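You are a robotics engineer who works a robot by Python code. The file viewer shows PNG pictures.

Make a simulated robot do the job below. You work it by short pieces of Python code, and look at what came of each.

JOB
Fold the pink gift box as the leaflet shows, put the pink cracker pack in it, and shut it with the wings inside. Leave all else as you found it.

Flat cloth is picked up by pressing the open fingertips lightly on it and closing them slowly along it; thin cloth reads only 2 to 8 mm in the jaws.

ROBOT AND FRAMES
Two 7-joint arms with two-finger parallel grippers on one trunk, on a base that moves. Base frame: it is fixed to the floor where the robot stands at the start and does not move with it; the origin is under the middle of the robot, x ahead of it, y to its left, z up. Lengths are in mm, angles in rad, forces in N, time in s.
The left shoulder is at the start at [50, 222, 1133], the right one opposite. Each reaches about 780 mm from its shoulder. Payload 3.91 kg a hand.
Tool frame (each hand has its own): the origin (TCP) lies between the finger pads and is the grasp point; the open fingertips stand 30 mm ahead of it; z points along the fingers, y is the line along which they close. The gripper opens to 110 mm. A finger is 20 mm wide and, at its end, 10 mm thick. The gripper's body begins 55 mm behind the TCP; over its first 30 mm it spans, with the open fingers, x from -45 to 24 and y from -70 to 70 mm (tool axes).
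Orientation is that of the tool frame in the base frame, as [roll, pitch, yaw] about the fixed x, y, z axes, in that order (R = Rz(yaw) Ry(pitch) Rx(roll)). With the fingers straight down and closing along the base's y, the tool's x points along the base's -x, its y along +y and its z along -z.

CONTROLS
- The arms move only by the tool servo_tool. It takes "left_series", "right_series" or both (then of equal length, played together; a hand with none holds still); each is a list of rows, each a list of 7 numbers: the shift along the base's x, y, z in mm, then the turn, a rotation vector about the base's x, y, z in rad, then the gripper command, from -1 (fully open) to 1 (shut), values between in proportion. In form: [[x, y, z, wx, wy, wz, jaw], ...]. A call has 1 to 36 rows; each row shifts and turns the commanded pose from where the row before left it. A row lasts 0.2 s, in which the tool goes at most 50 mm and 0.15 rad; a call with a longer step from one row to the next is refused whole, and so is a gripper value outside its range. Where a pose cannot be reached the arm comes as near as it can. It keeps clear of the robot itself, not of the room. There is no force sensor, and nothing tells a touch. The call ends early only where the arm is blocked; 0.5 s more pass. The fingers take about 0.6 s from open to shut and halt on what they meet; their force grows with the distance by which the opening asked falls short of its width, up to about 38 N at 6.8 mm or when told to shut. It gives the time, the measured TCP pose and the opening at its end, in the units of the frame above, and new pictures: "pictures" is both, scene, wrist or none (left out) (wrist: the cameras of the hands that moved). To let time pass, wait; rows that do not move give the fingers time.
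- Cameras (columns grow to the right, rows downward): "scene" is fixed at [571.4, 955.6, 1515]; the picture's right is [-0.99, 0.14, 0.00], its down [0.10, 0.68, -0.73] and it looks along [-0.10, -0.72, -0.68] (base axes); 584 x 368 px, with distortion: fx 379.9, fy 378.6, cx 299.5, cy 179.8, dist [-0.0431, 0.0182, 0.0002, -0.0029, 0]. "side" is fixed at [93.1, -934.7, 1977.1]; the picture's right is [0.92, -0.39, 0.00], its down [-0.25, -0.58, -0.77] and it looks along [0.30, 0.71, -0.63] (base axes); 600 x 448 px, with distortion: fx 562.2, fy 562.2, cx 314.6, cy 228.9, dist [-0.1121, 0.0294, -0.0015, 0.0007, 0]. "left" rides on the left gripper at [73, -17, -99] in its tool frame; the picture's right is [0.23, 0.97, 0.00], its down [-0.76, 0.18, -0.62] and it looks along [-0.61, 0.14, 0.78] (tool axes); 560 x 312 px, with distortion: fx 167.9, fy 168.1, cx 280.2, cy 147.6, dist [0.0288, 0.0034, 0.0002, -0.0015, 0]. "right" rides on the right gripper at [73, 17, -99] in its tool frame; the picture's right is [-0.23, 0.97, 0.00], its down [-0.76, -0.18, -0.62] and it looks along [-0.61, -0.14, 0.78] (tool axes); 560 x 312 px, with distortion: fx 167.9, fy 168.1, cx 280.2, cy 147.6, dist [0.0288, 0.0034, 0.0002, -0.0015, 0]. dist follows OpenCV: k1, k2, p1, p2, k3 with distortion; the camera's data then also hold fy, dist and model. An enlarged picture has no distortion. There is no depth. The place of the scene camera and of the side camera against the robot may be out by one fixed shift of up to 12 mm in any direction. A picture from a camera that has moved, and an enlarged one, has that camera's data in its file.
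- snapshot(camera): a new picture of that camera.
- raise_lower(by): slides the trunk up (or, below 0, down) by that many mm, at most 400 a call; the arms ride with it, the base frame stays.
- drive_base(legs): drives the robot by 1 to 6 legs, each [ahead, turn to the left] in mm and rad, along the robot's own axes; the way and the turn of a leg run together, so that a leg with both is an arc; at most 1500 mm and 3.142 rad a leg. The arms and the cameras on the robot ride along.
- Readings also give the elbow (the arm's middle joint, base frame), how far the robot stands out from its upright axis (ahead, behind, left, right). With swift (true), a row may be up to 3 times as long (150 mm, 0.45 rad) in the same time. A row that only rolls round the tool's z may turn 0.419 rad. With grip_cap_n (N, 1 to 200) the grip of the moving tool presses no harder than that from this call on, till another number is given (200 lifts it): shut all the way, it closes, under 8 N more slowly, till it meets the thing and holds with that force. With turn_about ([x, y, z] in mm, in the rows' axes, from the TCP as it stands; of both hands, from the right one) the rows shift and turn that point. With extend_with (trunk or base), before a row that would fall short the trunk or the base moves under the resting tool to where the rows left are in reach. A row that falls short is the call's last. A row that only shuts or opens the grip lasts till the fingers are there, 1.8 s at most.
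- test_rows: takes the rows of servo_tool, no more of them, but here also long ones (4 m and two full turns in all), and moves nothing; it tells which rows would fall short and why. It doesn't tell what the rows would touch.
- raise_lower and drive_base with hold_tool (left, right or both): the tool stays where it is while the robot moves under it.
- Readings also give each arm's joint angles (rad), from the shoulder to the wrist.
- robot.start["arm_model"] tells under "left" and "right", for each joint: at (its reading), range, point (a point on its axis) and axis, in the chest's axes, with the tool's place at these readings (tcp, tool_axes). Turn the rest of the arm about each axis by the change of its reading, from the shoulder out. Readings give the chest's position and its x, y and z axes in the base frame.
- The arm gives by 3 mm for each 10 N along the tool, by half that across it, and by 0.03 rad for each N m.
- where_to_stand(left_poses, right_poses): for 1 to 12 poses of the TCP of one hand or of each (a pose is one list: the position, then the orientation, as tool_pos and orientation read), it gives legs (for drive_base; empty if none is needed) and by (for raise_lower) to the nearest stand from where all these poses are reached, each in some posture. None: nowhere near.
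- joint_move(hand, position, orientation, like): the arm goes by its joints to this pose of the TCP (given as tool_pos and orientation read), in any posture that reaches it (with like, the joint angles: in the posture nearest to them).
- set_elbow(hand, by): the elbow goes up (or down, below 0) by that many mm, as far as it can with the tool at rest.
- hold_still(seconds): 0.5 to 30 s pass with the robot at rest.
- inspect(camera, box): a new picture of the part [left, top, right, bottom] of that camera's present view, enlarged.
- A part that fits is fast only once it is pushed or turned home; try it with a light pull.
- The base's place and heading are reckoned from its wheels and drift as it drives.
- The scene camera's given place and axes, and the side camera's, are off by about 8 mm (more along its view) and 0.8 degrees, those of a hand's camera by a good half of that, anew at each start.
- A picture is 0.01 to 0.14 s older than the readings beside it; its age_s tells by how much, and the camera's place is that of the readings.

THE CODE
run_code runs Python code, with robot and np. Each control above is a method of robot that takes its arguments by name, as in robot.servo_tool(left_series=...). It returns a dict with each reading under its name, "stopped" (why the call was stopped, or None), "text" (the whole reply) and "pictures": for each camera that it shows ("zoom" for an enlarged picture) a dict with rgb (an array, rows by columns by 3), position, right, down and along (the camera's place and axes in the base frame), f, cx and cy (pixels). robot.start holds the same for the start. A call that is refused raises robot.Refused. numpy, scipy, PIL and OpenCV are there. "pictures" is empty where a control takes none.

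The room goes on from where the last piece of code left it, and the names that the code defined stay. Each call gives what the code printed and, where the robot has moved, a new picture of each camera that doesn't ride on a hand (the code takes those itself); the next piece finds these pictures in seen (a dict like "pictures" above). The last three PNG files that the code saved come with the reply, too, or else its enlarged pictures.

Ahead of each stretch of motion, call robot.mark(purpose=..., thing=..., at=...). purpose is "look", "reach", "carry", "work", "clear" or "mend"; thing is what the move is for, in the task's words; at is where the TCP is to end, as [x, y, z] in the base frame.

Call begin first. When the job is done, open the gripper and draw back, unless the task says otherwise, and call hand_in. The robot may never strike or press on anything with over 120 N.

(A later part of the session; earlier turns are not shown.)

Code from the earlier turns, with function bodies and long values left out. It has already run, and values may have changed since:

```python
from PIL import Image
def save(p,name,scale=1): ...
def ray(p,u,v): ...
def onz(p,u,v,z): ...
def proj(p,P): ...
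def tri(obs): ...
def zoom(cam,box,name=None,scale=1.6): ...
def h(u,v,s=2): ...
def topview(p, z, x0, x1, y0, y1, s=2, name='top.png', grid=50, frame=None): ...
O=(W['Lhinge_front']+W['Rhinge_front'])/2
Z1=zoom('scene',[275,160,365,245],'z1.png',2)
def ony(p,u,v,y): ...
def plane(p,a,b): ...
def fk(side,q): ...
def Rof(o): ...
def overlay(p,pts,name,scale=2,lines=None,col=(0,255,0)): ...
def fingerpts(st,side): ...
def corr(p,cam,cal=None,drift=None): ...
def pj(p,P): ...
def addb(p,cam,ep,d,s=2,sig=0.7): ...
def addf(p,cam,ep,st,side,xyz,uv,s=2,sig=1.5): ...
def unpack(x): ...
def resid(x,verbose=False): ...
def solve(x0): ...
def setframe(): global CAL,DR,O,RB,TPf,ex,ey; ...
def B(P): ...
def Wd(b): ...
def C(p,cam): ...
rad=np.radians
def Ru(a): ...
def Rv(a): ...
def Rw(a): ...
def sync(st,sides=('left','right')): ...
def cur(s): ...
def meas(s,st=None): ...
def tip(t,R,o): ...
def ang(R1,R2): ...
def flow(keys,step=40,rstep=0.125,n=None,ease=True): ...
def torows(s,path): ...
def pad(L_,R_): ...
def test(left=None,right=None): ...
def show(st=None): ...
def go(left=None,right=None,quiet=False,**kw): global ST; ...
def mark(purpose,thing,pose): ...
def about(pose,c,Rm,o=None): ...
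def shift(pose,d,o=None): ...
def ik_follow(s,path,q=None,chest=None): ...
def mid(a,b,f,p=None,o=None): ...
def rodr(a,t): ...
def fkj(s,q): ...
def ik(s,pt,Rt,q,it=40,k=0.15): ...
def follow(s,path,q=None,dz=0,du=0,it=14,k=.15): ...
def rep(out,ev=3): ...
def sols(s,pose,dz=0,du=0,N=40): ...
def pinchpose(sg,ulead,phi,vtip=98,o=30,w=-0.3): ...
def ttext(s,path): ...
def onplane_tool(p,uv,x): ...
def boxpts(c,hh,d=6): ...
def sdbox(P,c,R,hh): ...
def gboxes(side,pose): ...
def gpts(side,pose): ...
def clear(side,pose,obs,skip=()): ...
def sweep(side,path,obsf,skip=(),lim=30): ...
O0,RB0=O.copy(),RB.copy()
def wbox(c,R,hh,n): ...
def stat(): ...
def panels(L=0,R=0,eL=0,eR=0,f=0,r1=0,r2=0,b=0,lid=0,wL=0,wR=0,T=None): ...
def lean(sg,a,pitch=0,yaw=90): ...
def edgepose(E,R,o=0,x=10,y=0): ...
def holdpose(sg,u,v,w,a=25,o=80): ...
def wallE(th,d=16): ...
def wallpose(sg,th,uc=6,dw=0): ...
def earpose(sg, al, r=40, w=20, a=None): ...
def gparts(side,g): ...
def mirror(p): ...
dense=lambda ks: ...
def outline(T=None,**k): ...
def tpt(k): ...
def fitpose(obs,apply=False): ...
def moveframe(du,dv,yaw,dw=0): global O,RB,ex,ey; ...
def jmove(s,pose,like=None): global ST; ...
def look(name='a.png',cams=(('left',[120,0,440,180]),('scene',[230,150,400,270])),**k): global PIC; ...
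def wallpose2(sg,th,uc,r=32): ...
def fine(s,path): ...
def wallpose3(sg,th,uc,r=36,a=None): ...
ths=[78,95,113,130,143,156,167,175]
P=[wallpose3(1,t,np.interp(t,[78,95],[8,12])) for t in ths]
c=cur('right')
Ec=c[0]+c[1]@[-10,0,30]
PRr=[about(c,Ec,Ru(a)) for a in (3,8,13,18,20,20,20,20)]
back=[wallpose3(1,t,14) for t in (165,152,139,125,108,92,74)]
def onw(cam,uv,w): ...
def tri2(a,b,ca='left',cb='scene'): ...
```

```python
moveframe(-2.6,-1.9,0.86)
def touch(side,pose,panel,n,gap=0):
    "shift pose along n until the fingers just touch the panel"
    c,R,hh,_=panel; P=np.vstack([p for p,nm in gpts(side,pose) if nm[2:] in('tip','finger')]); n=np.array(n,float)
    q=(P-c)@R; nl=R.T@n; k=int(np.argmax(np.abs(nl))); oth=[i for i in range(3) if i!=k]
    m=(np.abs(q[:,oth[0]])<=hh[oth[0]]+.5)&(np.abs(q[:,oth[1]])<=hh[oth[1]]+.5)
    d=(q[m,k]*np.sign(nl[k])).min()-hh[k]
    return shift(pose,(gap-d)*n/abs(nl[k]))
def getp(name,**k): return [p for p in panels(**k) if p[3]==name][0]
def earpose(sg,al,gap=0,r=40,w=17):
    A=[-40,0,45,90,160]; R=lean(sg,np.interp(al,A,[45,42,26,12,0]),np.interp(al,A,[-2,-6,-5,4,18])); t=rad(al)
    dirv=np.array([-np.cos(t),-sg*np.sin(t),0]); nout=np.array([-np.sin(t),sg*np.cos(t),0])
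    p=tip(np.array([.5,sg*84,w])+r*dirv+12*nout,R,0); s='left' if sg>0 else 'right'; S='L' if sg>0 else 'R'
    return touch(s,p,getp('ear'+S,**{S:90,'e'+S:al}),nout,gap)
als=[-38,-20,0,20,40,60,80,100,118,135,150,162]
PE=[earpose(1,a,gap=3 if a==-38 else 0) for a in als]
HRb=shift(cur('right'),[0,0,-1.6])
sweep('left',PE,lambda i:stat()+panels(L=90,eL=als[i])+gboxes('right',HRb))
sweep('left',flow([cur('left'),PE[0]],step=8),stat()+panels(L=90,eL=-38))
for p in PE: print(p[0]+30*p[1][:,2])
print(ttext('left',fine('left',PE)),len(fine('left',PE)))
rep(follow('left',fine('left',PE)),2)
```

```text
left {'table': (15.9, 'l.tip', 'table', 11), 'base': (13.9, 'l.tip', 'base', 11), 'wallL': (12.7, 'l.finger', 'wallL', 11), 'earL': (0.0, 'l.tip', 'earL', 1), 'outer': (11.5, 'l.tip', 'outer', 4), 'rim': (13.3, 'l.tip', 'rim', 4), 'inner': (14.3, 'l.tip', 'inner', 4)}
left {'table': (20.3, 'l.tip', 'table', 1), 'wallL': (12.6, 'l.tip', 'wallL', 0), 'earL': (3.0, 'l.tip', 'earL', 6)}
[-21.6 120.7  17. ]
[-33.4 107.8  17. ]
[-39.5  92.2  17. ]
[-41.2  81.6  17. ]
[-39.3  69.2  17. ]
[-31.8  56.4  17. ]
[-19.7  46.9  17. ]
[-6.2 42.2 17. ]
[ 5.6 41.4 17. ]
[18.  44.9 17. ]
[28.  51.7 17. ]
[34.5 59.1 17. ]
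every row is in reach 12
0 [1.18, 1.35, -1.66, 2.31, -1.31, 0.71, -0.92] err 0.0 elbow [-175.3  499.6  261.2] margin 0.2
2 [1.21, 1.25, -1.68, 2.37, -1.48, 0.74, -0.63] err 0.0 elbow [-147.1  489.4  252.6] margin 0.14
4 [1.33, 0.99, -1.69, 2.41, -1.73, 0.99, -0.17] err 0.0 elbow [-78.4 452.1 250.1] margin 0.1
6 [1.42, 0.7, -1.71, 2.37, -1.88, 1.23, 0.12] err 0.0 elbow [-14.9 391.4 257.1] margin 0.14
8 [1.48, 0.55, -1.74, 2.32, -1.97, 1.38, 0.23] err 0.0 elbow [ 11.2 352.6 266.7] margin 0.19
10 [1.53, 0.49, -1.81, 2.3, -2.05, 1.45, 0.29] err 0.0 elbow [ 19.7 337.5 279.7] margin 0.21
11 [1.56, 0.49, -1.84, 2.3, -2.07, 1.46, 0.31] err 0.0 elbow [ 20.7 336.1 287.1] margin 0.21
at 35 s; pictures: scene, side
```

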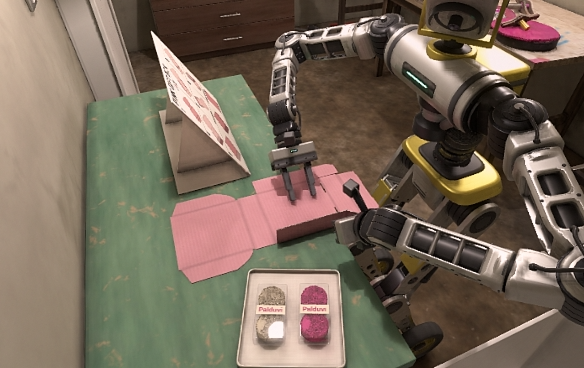

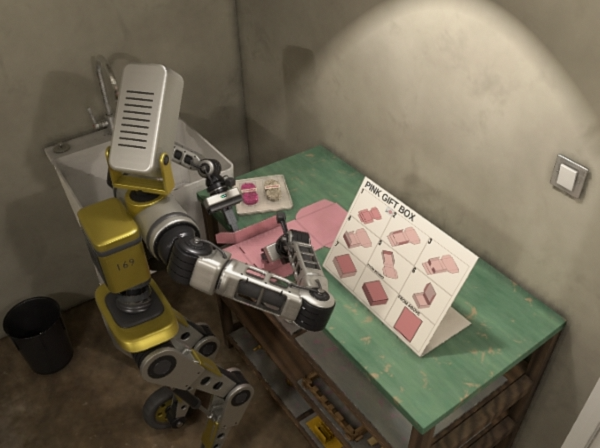

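```python
c=cur('left'); PEp=fine('left',[shift(mid(c,PE[0],.5),[0,4,0])]+PE)
mark('work','pink gift box (fold the left ear in)',PE[-1])
go(left=PEp,right=[HRb])
look(L=90,eL=162)
```

```text
left tip [34.1 59.1 17. ] err [-0.5  0.  -0.1] roterr(mrad) [ 1.  -4.4 -2.6] open 0.0 q [1.55, 0.49, -1.81, 2.31, -2.07, 1.49, 0.3] elbow [ 19.7 337.  281.1]
right tip [ 65.9 -21.4   6. ] err [-0.2  0.5  2.4] roterr(mrad) [10.7  0.7  1.4] open 44.0 q [1.13, 0.84, -1.51, 2.02, -1.56, 0.74, -0.58] elbow [ -53.7 -441.2  201. ]
t 38.1 chest [-298.5   -8.1  292.9] stopped None
at 38 s; pictures: scene, side, v0.png, v1.png
```

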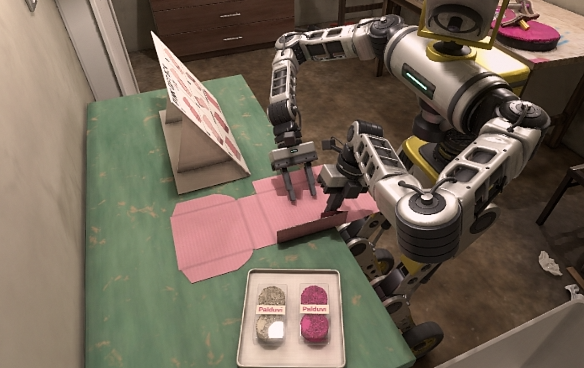

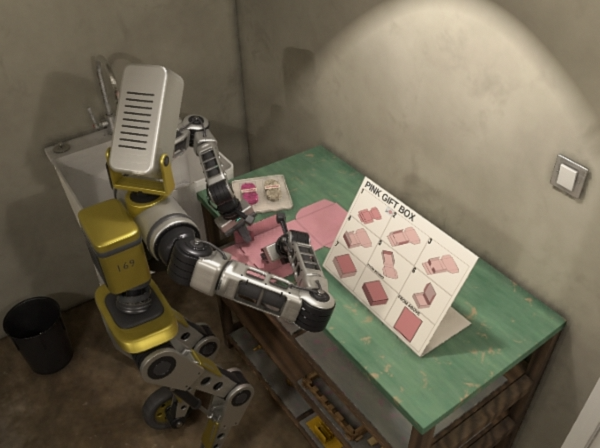

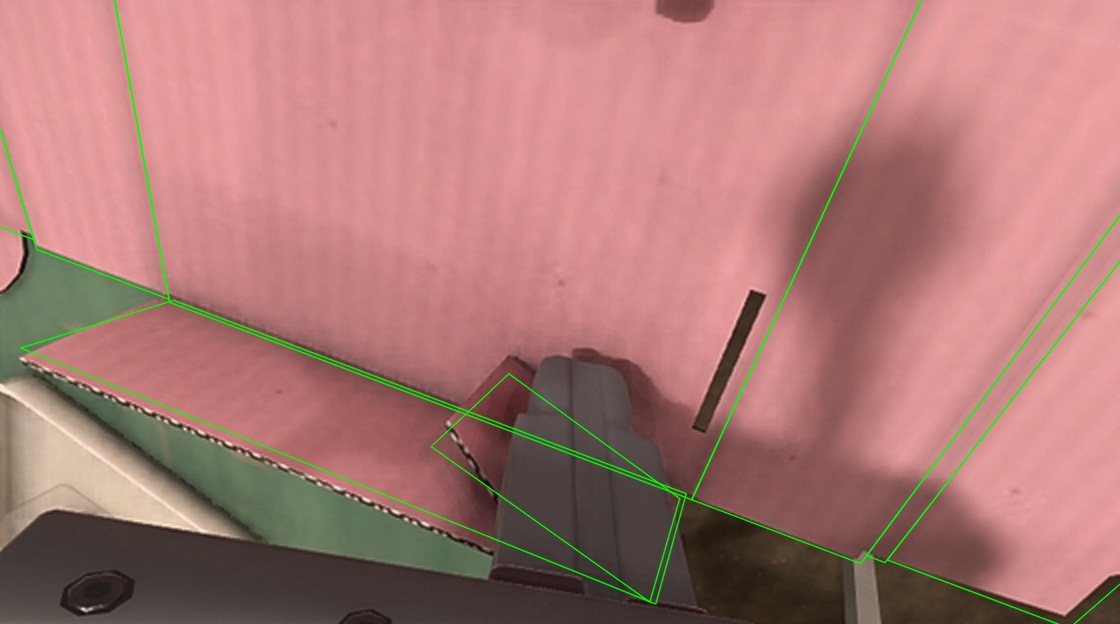

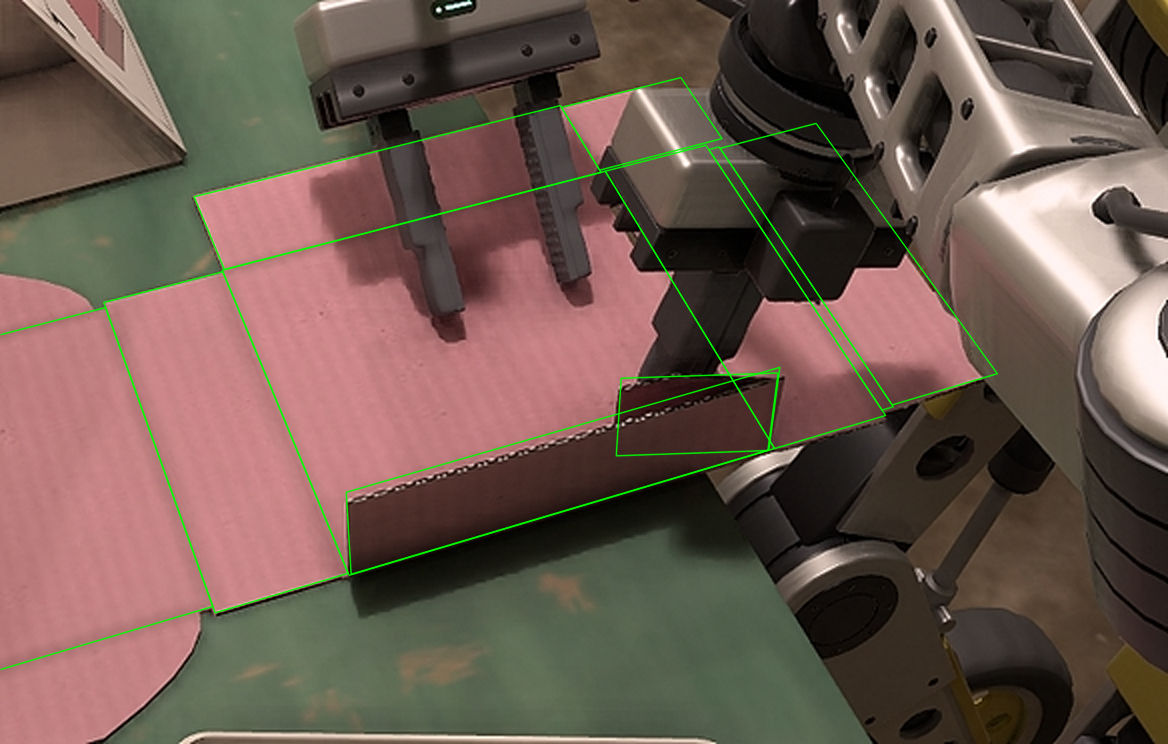

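```python
PB=[earpose(1,a,gap=1,w=w) for a,w in ((148,17),(128,18),(105,20),(82,24),(62,28))]
mark('clear','pink gift box (let the left ear settle)',PB[-1])
go(left=fine('left',PB))
look(L=90,eL=80)
```

```text
left tip [-32.7  56.1  28.1] err [-1.1  0.5  0.1] roterr(mrad) [-4.7  0.6 -2.4] open 0.0 q [1.42, 0.83, -1.67, 2.42, -1.78, 1.14, 0.02] elbow [-38.3 420.6 253.7]
right tip [ 66.  -21.5   6. ] err [-0.2  0.4  2.4] roterr(mrad) [10.7  0.7 -1.6] open 44.0 q [1.13, 0.84, -1.51, 2.02, -1.56, 0.74, -0.58] elbow [ -53.7 -441.2  201. ]
t 39.6 chest [-298.4   -8.2  292.9] stopped None
at 40 s; pictures: scene, side, v0.png, v1.png
```

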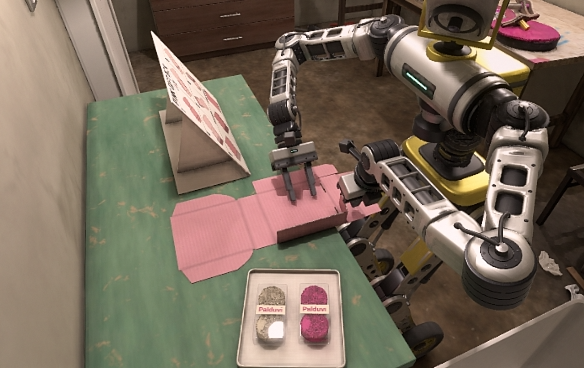

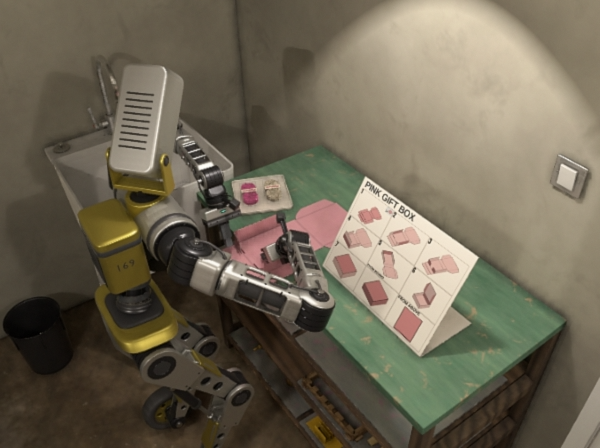

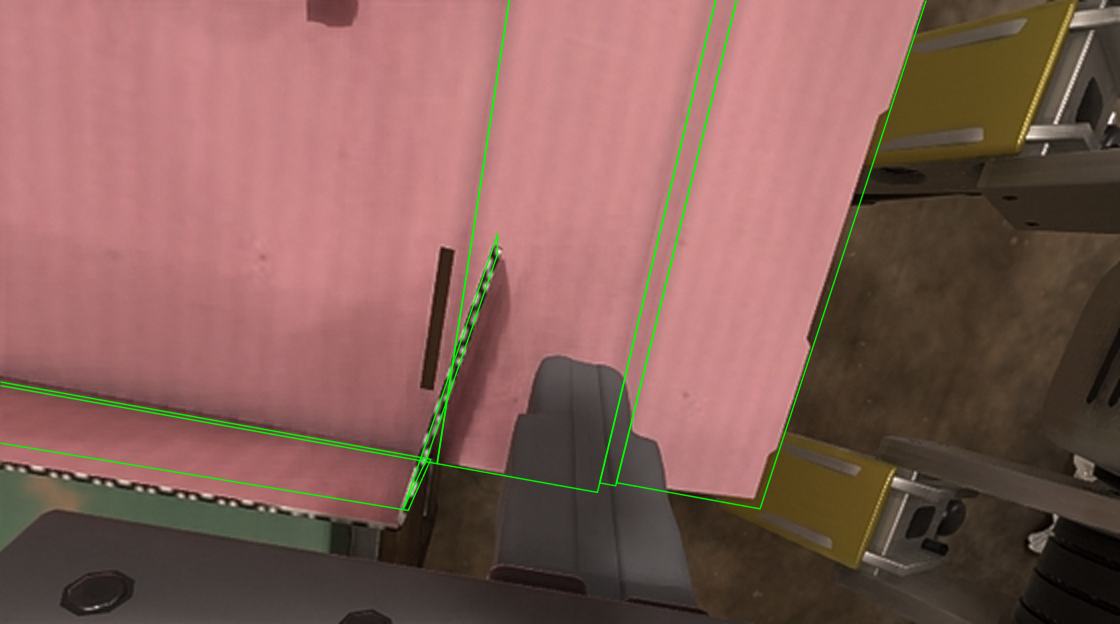

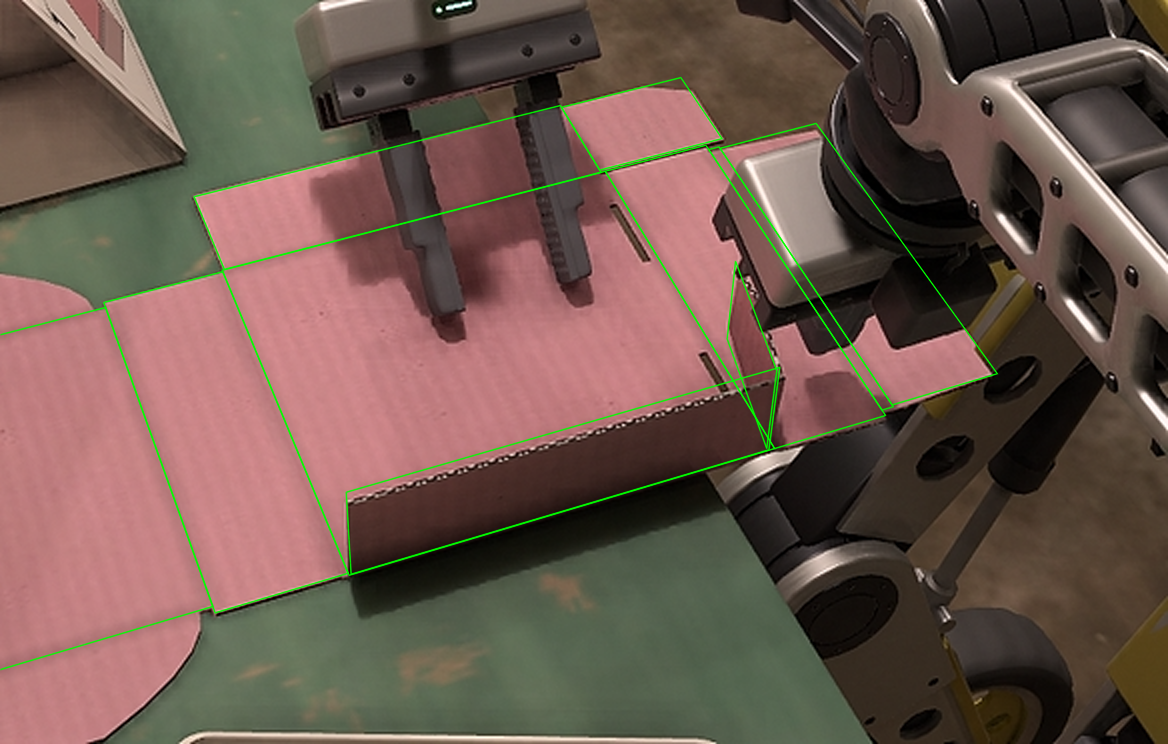

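```python
HL=holdpose(1,115,14,-3.0,a=42,o=70)
cl,cr=cur('left'),cur('right')
k1=shift(cl,[-2,0,34],o=0); k2=mid(cl,HL,.55); k2=tip([45,45,68],k2[1],30); k3=shift(HL,[-4,4,22])
pl=flow([cl,k1,k2,k3,shift(HL,[0,0,5]),HL],step=28)
startR=wallpose(-1,0,uc=3,dw=-4); preR=shift(startR,[0,-24,9])
pr=flow([cr,shift(cr,[-3,-12,22],o=30),shift(preR,[8,8,52],o=0),preR,startR],n=len(pl))
pl,pr=pad(pl,pr); print(len(pl))
sweep('left',pl,lambda i:stat()+panels(L=86,eL=80)+gboxes('right',pr[i])); sweep('right',pr,stat()+panels(L=86,eL=80))
test(pl,pr)
```

```text
10
left {'table': (-1.1, 'l.tip', 'table', 9), 'base': (-0.7, 'l.tip', 'base', 9), 'wallL': (6.0, 'l.body', 'wallL', 9), 'earL': (13.7, 'l.tip', 'earL', 2), 'back': (10.5, 'l.tip', 'back', 9)}
right {'table': (11.4, 'r.tip', 'table', 0), 'base': (9.5, 'r.tip', 'base', 0), 'wallR': (2.8, 'r.tip', 'wallR', 9), 'earR': (3.8, 'r.tip', 'earR', 9)}
every row is in reach
at 40 s; pictures: scene, side
```

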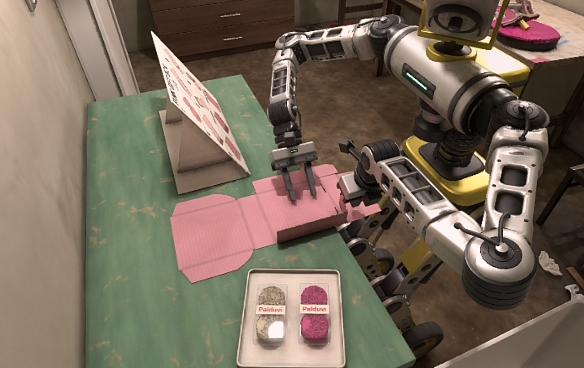

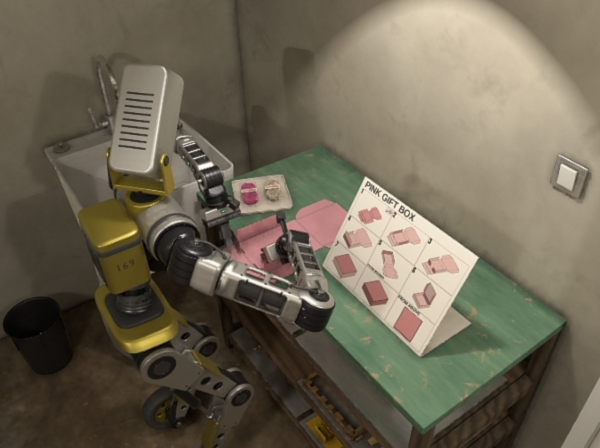

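```python
HL=holdpose(1,115,14,-3.5,a=38,o=70)
k2=tip([45,42,70],mid(cl,HL,.55)[1],30); k3=shift(HL,[-4,2,24])
pl=flow([cl,k1,k2,k3,shift(HL,[0,0,6])],n=11)+[shift(HL,[0,0,2]),HL]
pr=flow([cr,shift(cr,[-3,-12,22],o=30),shift(preR,[8,4,52],o=0),preR],n=10)+[mid(preR,startR,.45),mid(preR,startR,.85),startR]
def dens(s,P,k=3):
    a=cur(s); out=[]
    for b in P: out+=[mid(a,b,(i+1)/k) for i in range(k)]; a=b
    return out
print(len(pl),len(pr)); dl,dr_=dens('left',pl),dens('right',pr)
sweep('left',dl,lambda i:stat()+panels(L=86,eL=80)+gboxes('right',dr_[i])); sweep('right',dr_,stat()+panels(L=86,eL=80))
robot.mark(purpose='reach',thing='pink gift box (right side wall, left hand holds the base)',at=[round(float(x)) for x in Wd(startR[0])])
go(pl,pr)
RC=(('right',[140,0,420,170]),('scene',[230,130,400,250]))
look(cams=RC,L=86,eL=80)
```

```text
13 13
left {'table': (-1.6, 'l.tip', 'table', 38), 'base': (-0.7, 'l.tip', 'base', 37), 'wallL': (9.8, 'l.box', 'wallL', 38), 'earL': (14.4, 'l.tip', 'earL', 0), 'outer': (28.9, 'l.tip', 'outer', 0), 'back': (10.5, 'l.tip', 'back', 34)}
right {'table': (2.0, 'r.tip', 'table', 0), 'base': (0.1, 'r.tip', 'base', 0), 'wallR': (2.8, 'r.tip', 'wallR', 38), 'earR': (3.8, 'r.tip', 'earR', 38)}
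left tip [116.1   7.5   6.9] err [1.1 1.5 4.1] roterr(mrad) [-5.8 -0.5  1.8] open 69.7 q [1.25, 0.7, -1.56, 1.82, -1.5, 0.85, -0.59] elbow [-22.7 390.8 219.1]
right tip [   2.9 -126.1  -24.5] err [-0.2  0.6 -0.7] roterr(mrad) [ 1.6 -3.2 -0.4] open 0.0 q [0.93, 1.24, -1.51, 2.18, -1.42, 0.66, -0.95] elbow [-156.3 -504.7  227.4]
t 42.6 chest [-300.7   -7.6  296.1] stopped None
at 43 s; pictures: scene, side, v0.png, v1.png
```

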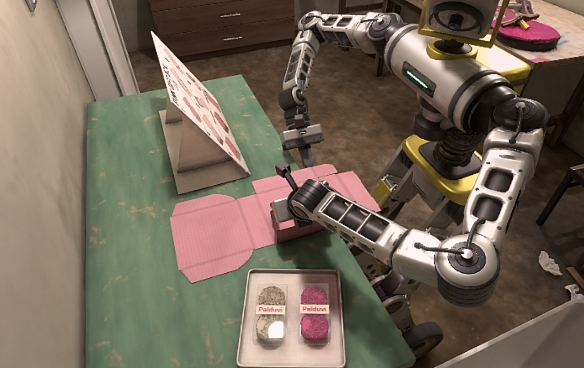

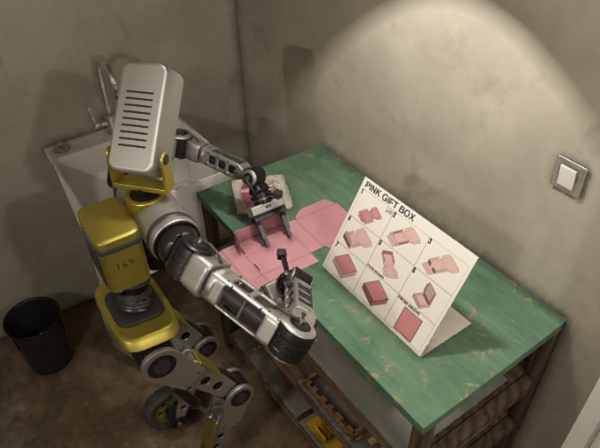

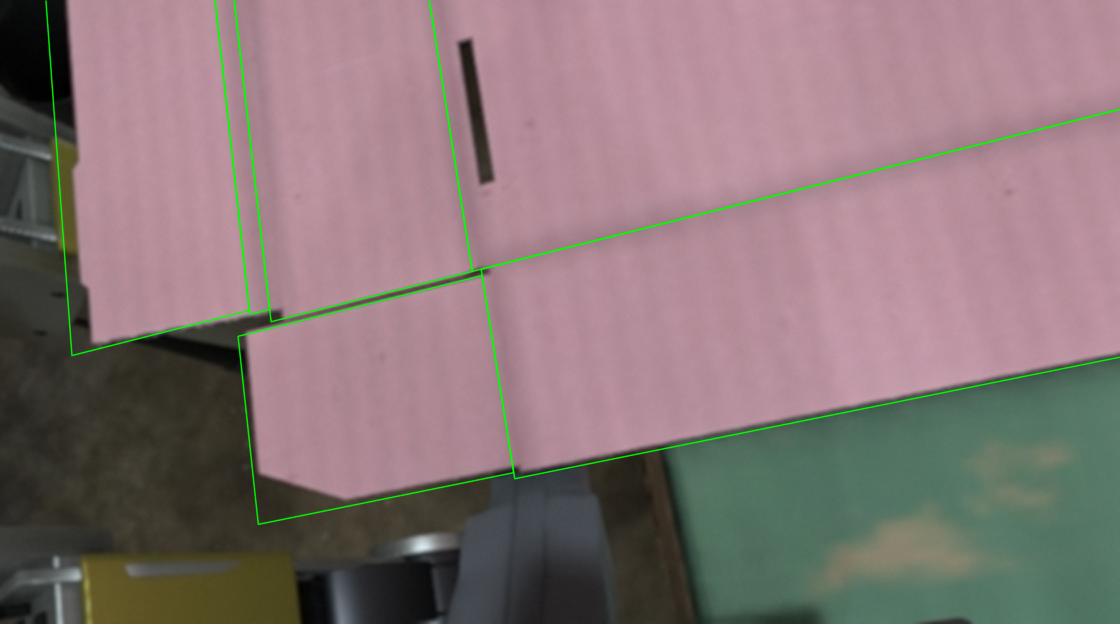

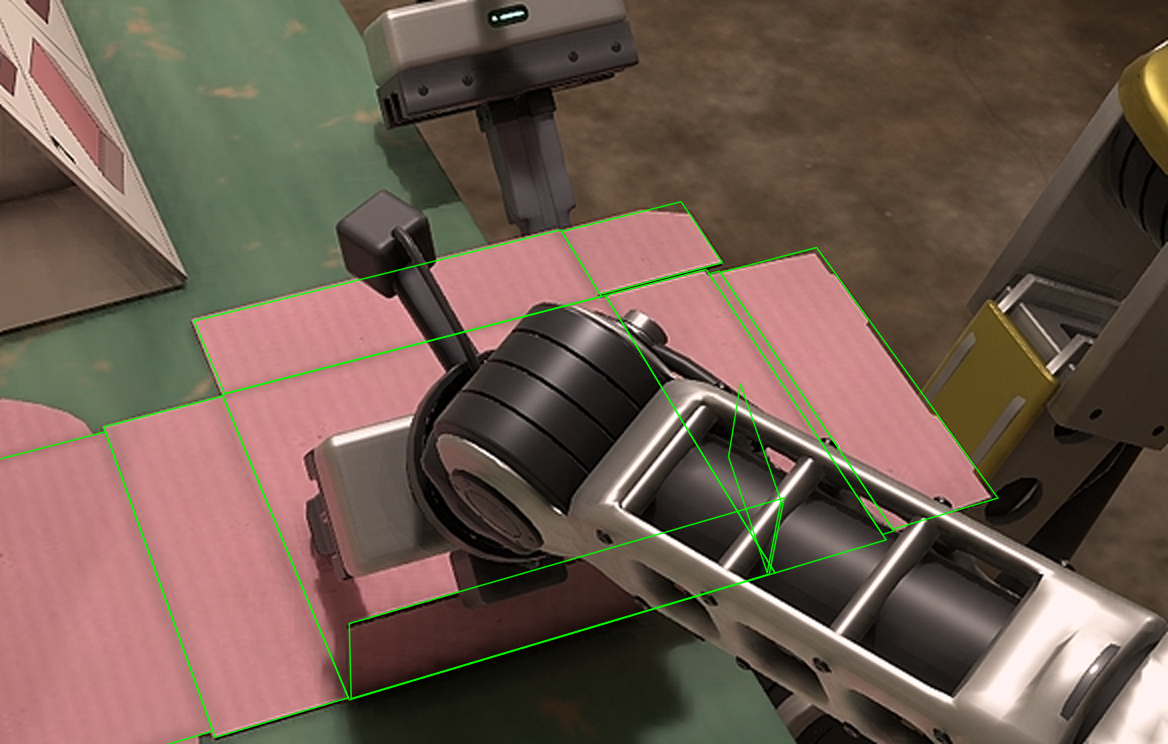

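```python
def wp(sg,t,uc):
    return shift(wallpose(sg,t,uc),[0,-.5*sg,0]) if t<=75 else wallpose3(sg,t,uc,r=np.interp(t,[75,120],[31.5,34]))
ths=[3,12,24,37,52,68,85,102,118,132,145,156,165,170]
P=[wp(-1,t,3) for t in ths]
sweep('right',P,lambda i:stat()+panels(L=86,eL=80,R=ths[i])+gboxes('left',cur('left')))
P=fine('right',P); print(len(P),ttext('right',P))
mark('work','pink gift box (fold the right side wall up and overfold it)',P[-1])
go(right=P)
look(cams=RC,L=86,eL=80,R=163)
```

```text
right {'table': (17.0, 'r.finger', 'table', 0), 'base': (3.1, 'r.tip', 'base', 13), 'wallR': (-0.5, 'r.tip', 'wallR', 5), 'earR': (-0.5, 'r.tip', 'earR', 5), 'outer': (3.1, 'r.tip', 'outer', 13)}
14 every row is in reach
left tip [116.4   7.6   7.1] err [1.3 1.5 4.3] roterr(mrad) [-2.8 -3.6  1.3] open 69.7 q [1.26, 0.7, -1.56, 1.83, -1.5, 0.86, -0.59] elbow [-22.1 392.4 217.9]
right tip [  2.8 -61.4  12.6] err [-0.3 -1.6  7.8] roterr(mrad) [ 2.1 -3.5  5.3] open 0.0 q [1.37, 0.62, -1.61, 2.24, -1.8, 1.38, 0.05] elbow [   0.6 -385.2  240.2]
t 45.7 chest [-300.9   -7.2  290.7] stopped None
at 46 s; pictures: scene, side, v0.png, v1.png
```

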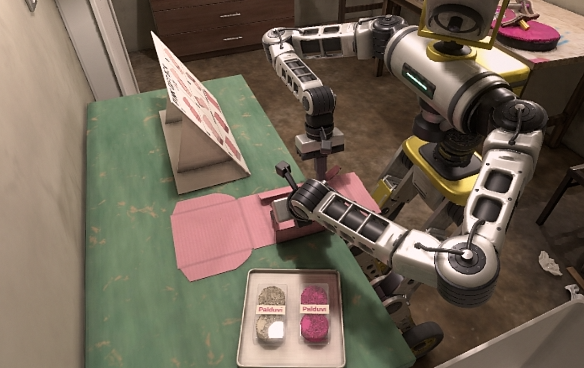

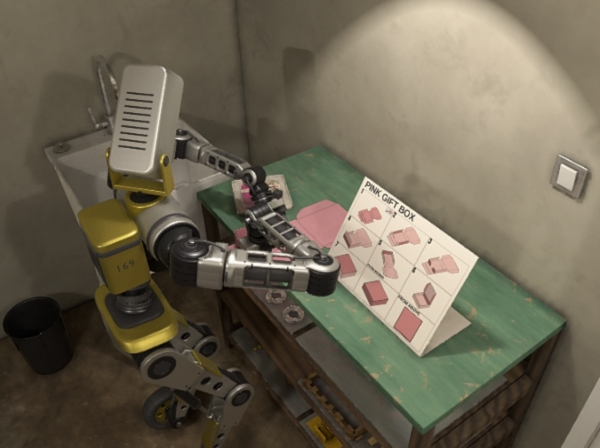

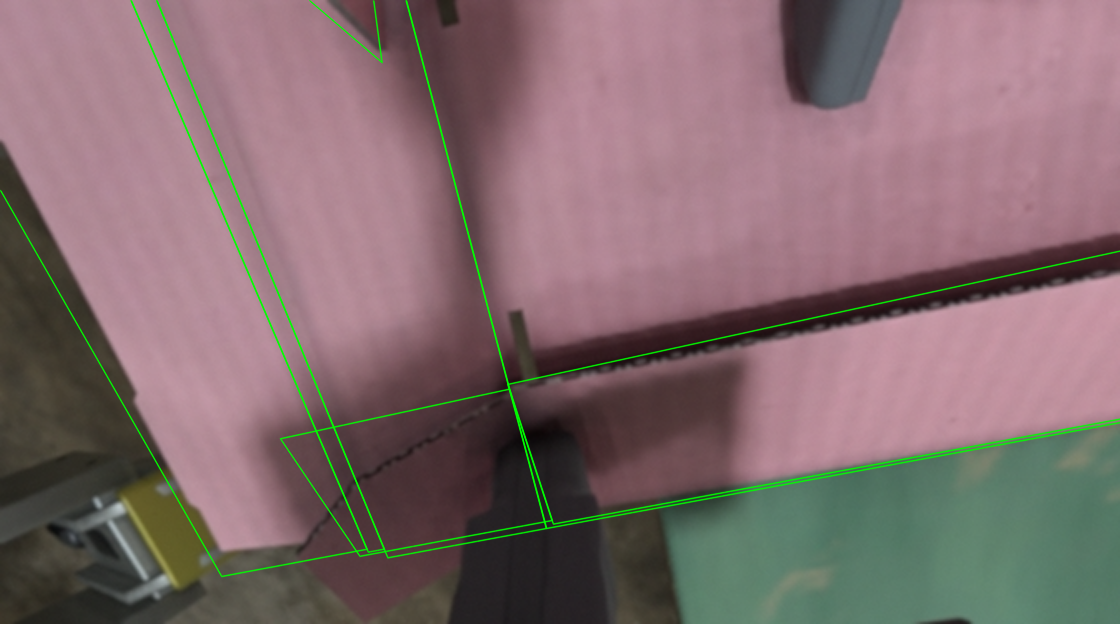

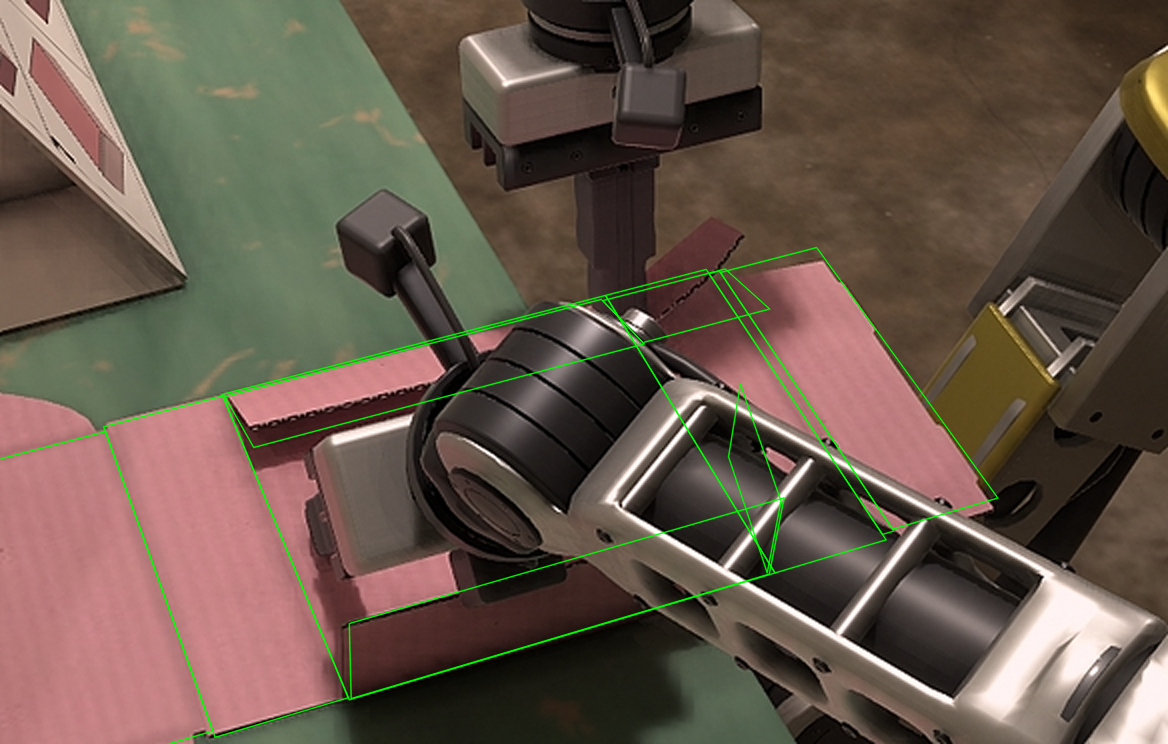

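```python
P=[wp(-1,156,3),wp(-1,143,4),wp(-1,138,10),wp(-1,143,16),wp(-1,156,16),wp(-1,166,16),shift(wp(-1,174,16),[0,0,-1.0])]
P=fine('right',P); print(len(P))
mark('work','pink gift box (press the right side wall flat so it stays upright)',P[-1])
go(right=P)
look(cams=RC,L=86,eL=80,R=166); Image.open('v1.png').save('w1.png')
back=[wp(-1,t,16) for t in (164,151,138,124,108,92,76)]
mark('clear','pink gift box (let the right side wall come upright)',back[-1])
go(right=fine('right',back))
look(cams=RC,L=86,eL=80,R=88,eR=-35)
```

```text
7
left tip [116.6   7.7   7. ] err [1.4 1.6 4.2] roterr(mrad) [-2.8 -3.6  3.3] open 69.8 q [1.26, 0.7, -1.56, 1.83, -1.5, 0.86, -0.58] elbow [-22.1 392.4 217.9]
right tip [ 15.3 -59.2   8.7] err [-0.7  0.1  6.9] roterr(mrad) [ 5.6 -0.6  6.8] open 0.0 q [1.37, 0.58, -1.61, 2.18, -1.8, 1.41, 0.02] elbow [   5.2 -377.2  239.2]
t 47.8 chest [-300.7   -6.8  290.5] stopped None
left tip [116.7   7.6   7. ] err [1.5 1.6 4.2] roterr(mrad) [-4.8 -2.   4. ] open 69.8 q [1.26, 0.7, -1.56, 1.82, -1.5, 0.85, -0.59] elbow [-23.  391.6 223.6]
right tip [ 16.7 -98.6  23. ] err [0.7 0.5 0.5] roterr(mrad) [ 0.6 -4.   1.9] open 0.0 q [1.06, 1.18, -1.47, 2.24, -1.45, 0.75, -0.74] elbow [-131.4 -494.6  231.7]
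t 50.9 chest [-300.4   -7.5  296. ] stopped None
at 51 s; pictures: scene, side, w1.png, v0.png, v1.png
```

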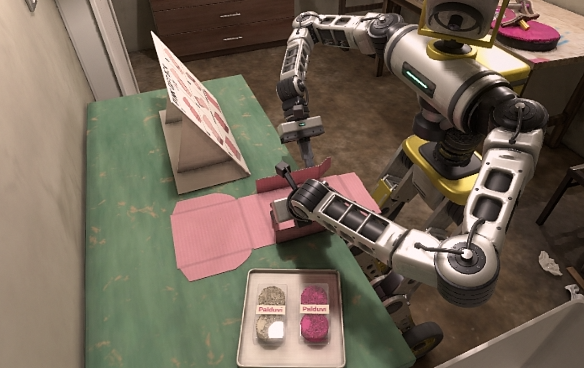

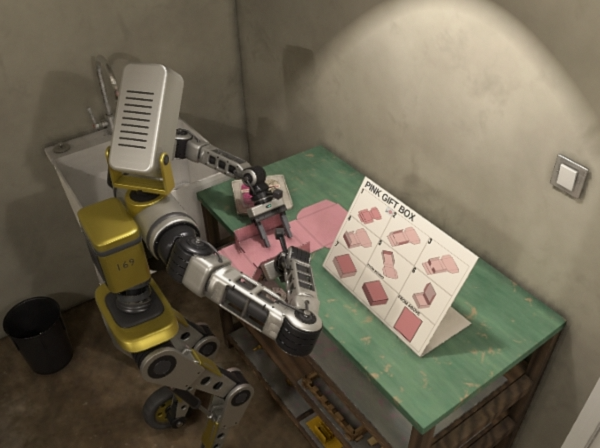

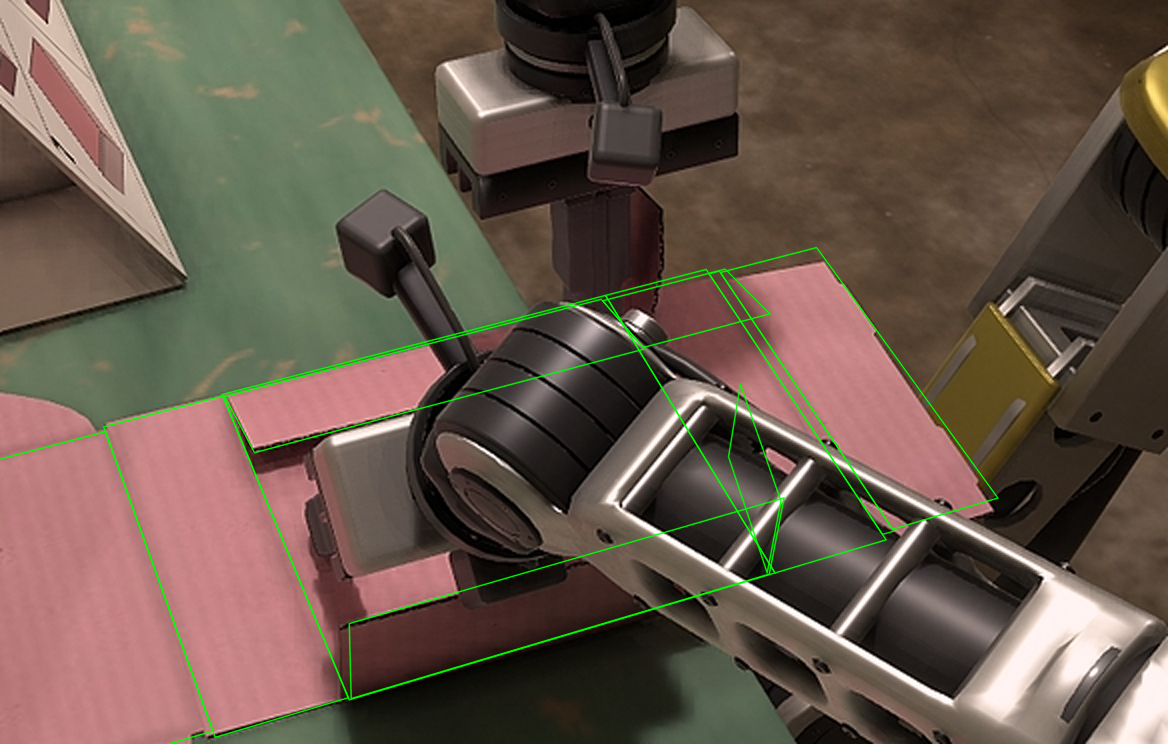

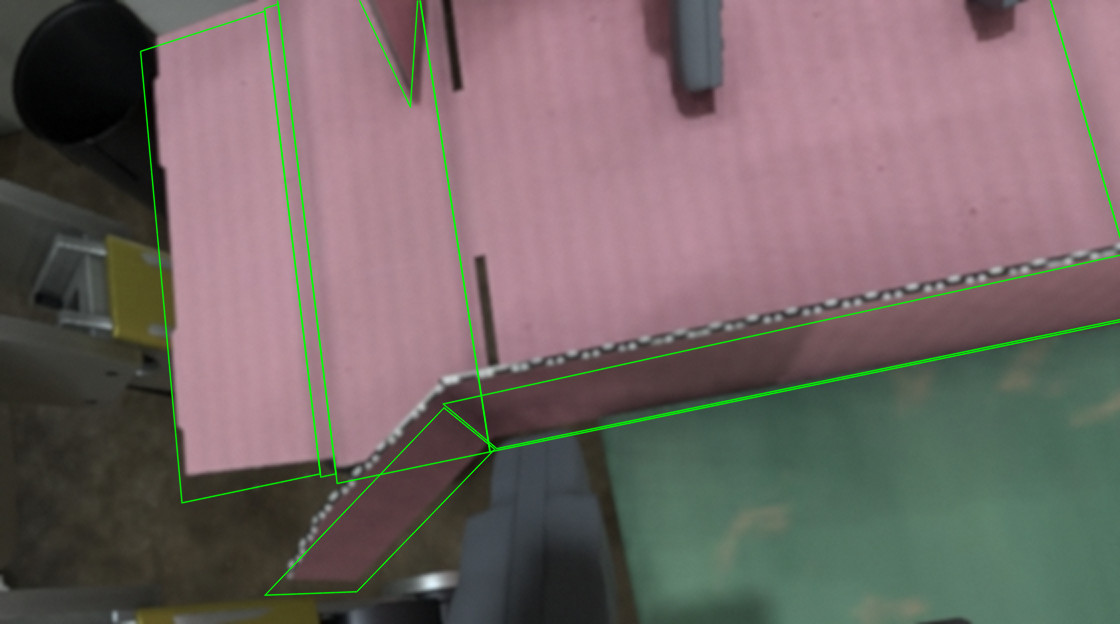

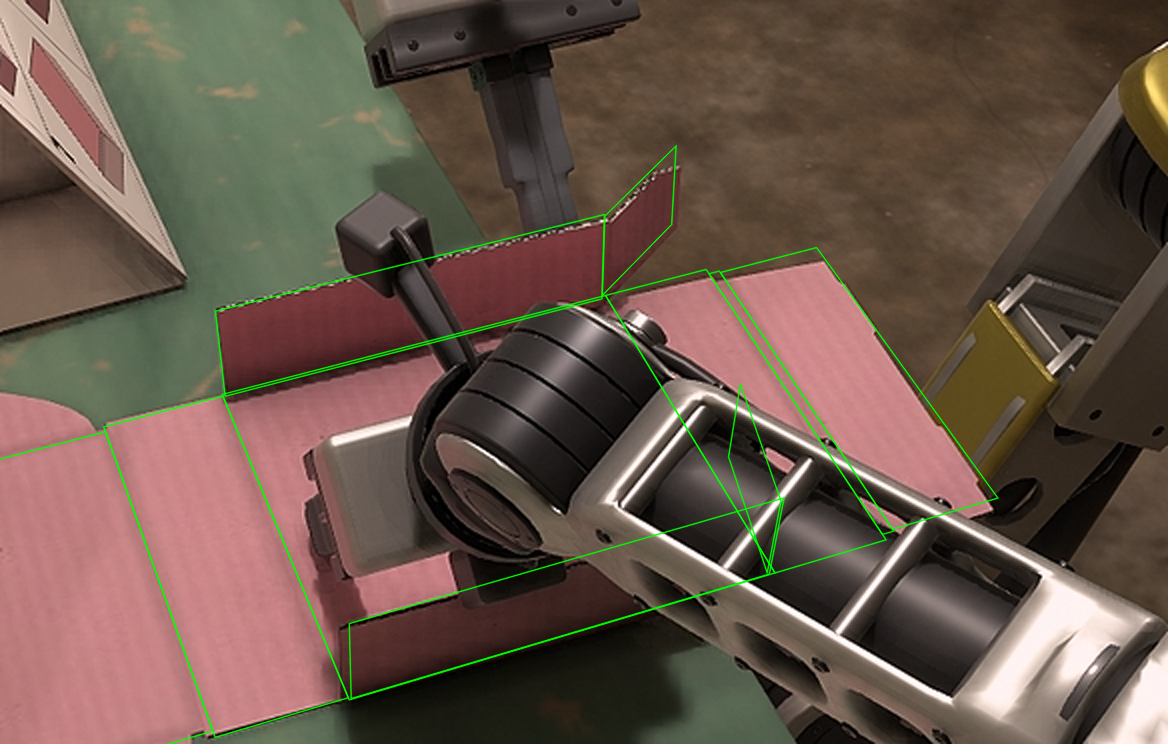

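```python
z1=C(Z1,'scene')
SL={k:(onz(z1,*h(*q),O0[2])-O0)@RB0 for k,q in {'Lo':(524,560),'Li':(475,465),'Ri':(402,332),'Ro':(358,250)}.items()}; print(SL)
sl=lambda v:np.array([3.0,v,0])
fitpose([(PIC['scene'],tpt('backL'),(207,734)),(PIC['scene'],tpt('Rhinge_rear'),(222,395)),(PIC['right'],sl(-28.2),(480,257)),(PIC['right'],sl(28.2),(457,90))],True)
print(onw('right',(441,380),47),onw('scene',(216,309),47),onw('right',(290,576),36))
als=[-37,-20,0,20,40,60,80,100,118,135,150,163]
PE=[earpose(-1,a,gap=3 if a==-37 else 0) for a in als]
sweep('right',PE,lambda i:stat()+panels(L=86,eL=80,R=90,eR=als[i],f=-4)+gboxes('left',cur('left')))
c=cur('right'); PEp=fine('right',[shift(mid(c,PE[0],.5),[0,-4,0])]+PE)
PB=[earpose(-1,a,gap=1,w=w) for a,w in ((148,17),(128,18),(105,20),(82,22),(62,24))]
print(ttext('right',PEp+PB),len(PEp))
```

```text
{'Lo': array([ 3.4, 64.6,  0. ]), 'Li': array([ 2.9, 28. ,  0. ]), 'Ri': array([  3.2, -27.4,   0. ]), 'Ro': array([  3.2, -63.8,   0. ])}
du,dv,yaw(deg) [1.62, 3.48, -1.13] res 1.7
[  0.6 -83.4  47. ] [169.  -85.2  47. ] [ -45.7 -119.    36. ]
right {'table': (16.4, 'r.tip', 'table', 11), 'base': (13.9, 'r.tip', 'base', 11), 'wallR': (12.0, 'r.finger', 'wallR', 11), 'earR': (0.0, 'r.tip', 'earR', 1), 'outer': (13.4, 'r.tip', 'outer', 4), 'rim': (16.6, 'r.tip', 'rim', 4), 'inner': (17.8, 'r.tip', 'inner', 4)}
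every row is in reach 13
at 51 s; pictures: scene, side
```

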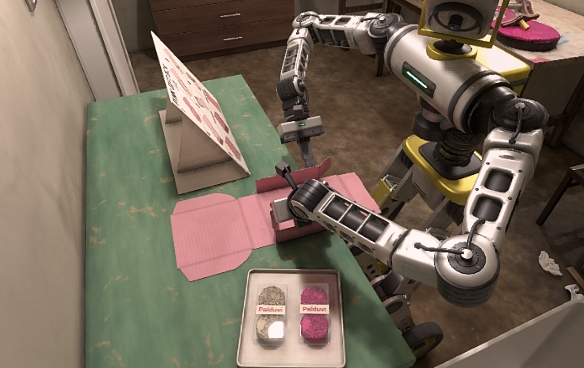

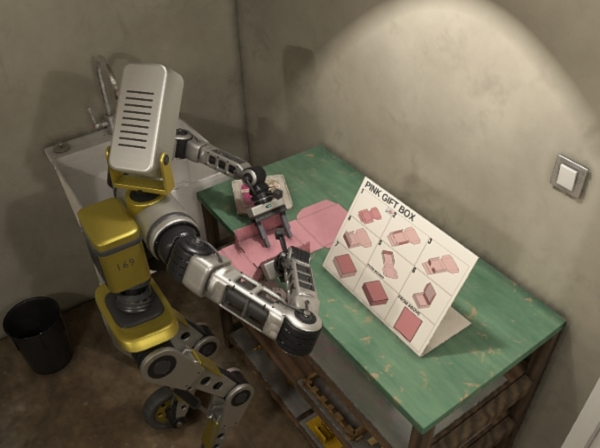

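```python
mark('work','pink gift box (fold the right ear in)',PB[-1])
go(right=fine('right',PEp+PB))
look(cams=(('right',[120,0,440,180]),('scene',[230,130,400,250])),L=86,eL=80,R=86,eR=80,f=-4)
```

```text
left tip [115.    6.2   7. ] err [1.6 1.4 4.2] roterr(mrad) [-4.7 -2.1  4. ] open 69.8 q [1.26, 0.7, -1.56, 1.83, -1.5, 0.85, -0.58] elbow [-32.7 387.9 219.4]
right tip [-31.3 -56.3  25.2] err [ 0.2 -0.5  1.2] roterr(mrad) [-1.3 -1.2 -1.4] open 0.0 q [1.26, 0.75, -1.54, 2.39, -1.86, 1.25, 0.09] elbow [ -21.9 -421.4  222.6]
t 54.9 chest [-300.6  -16.1  293.3] stopped None
at 55 s; pictures: scene, side, v0.png, v1.png
```

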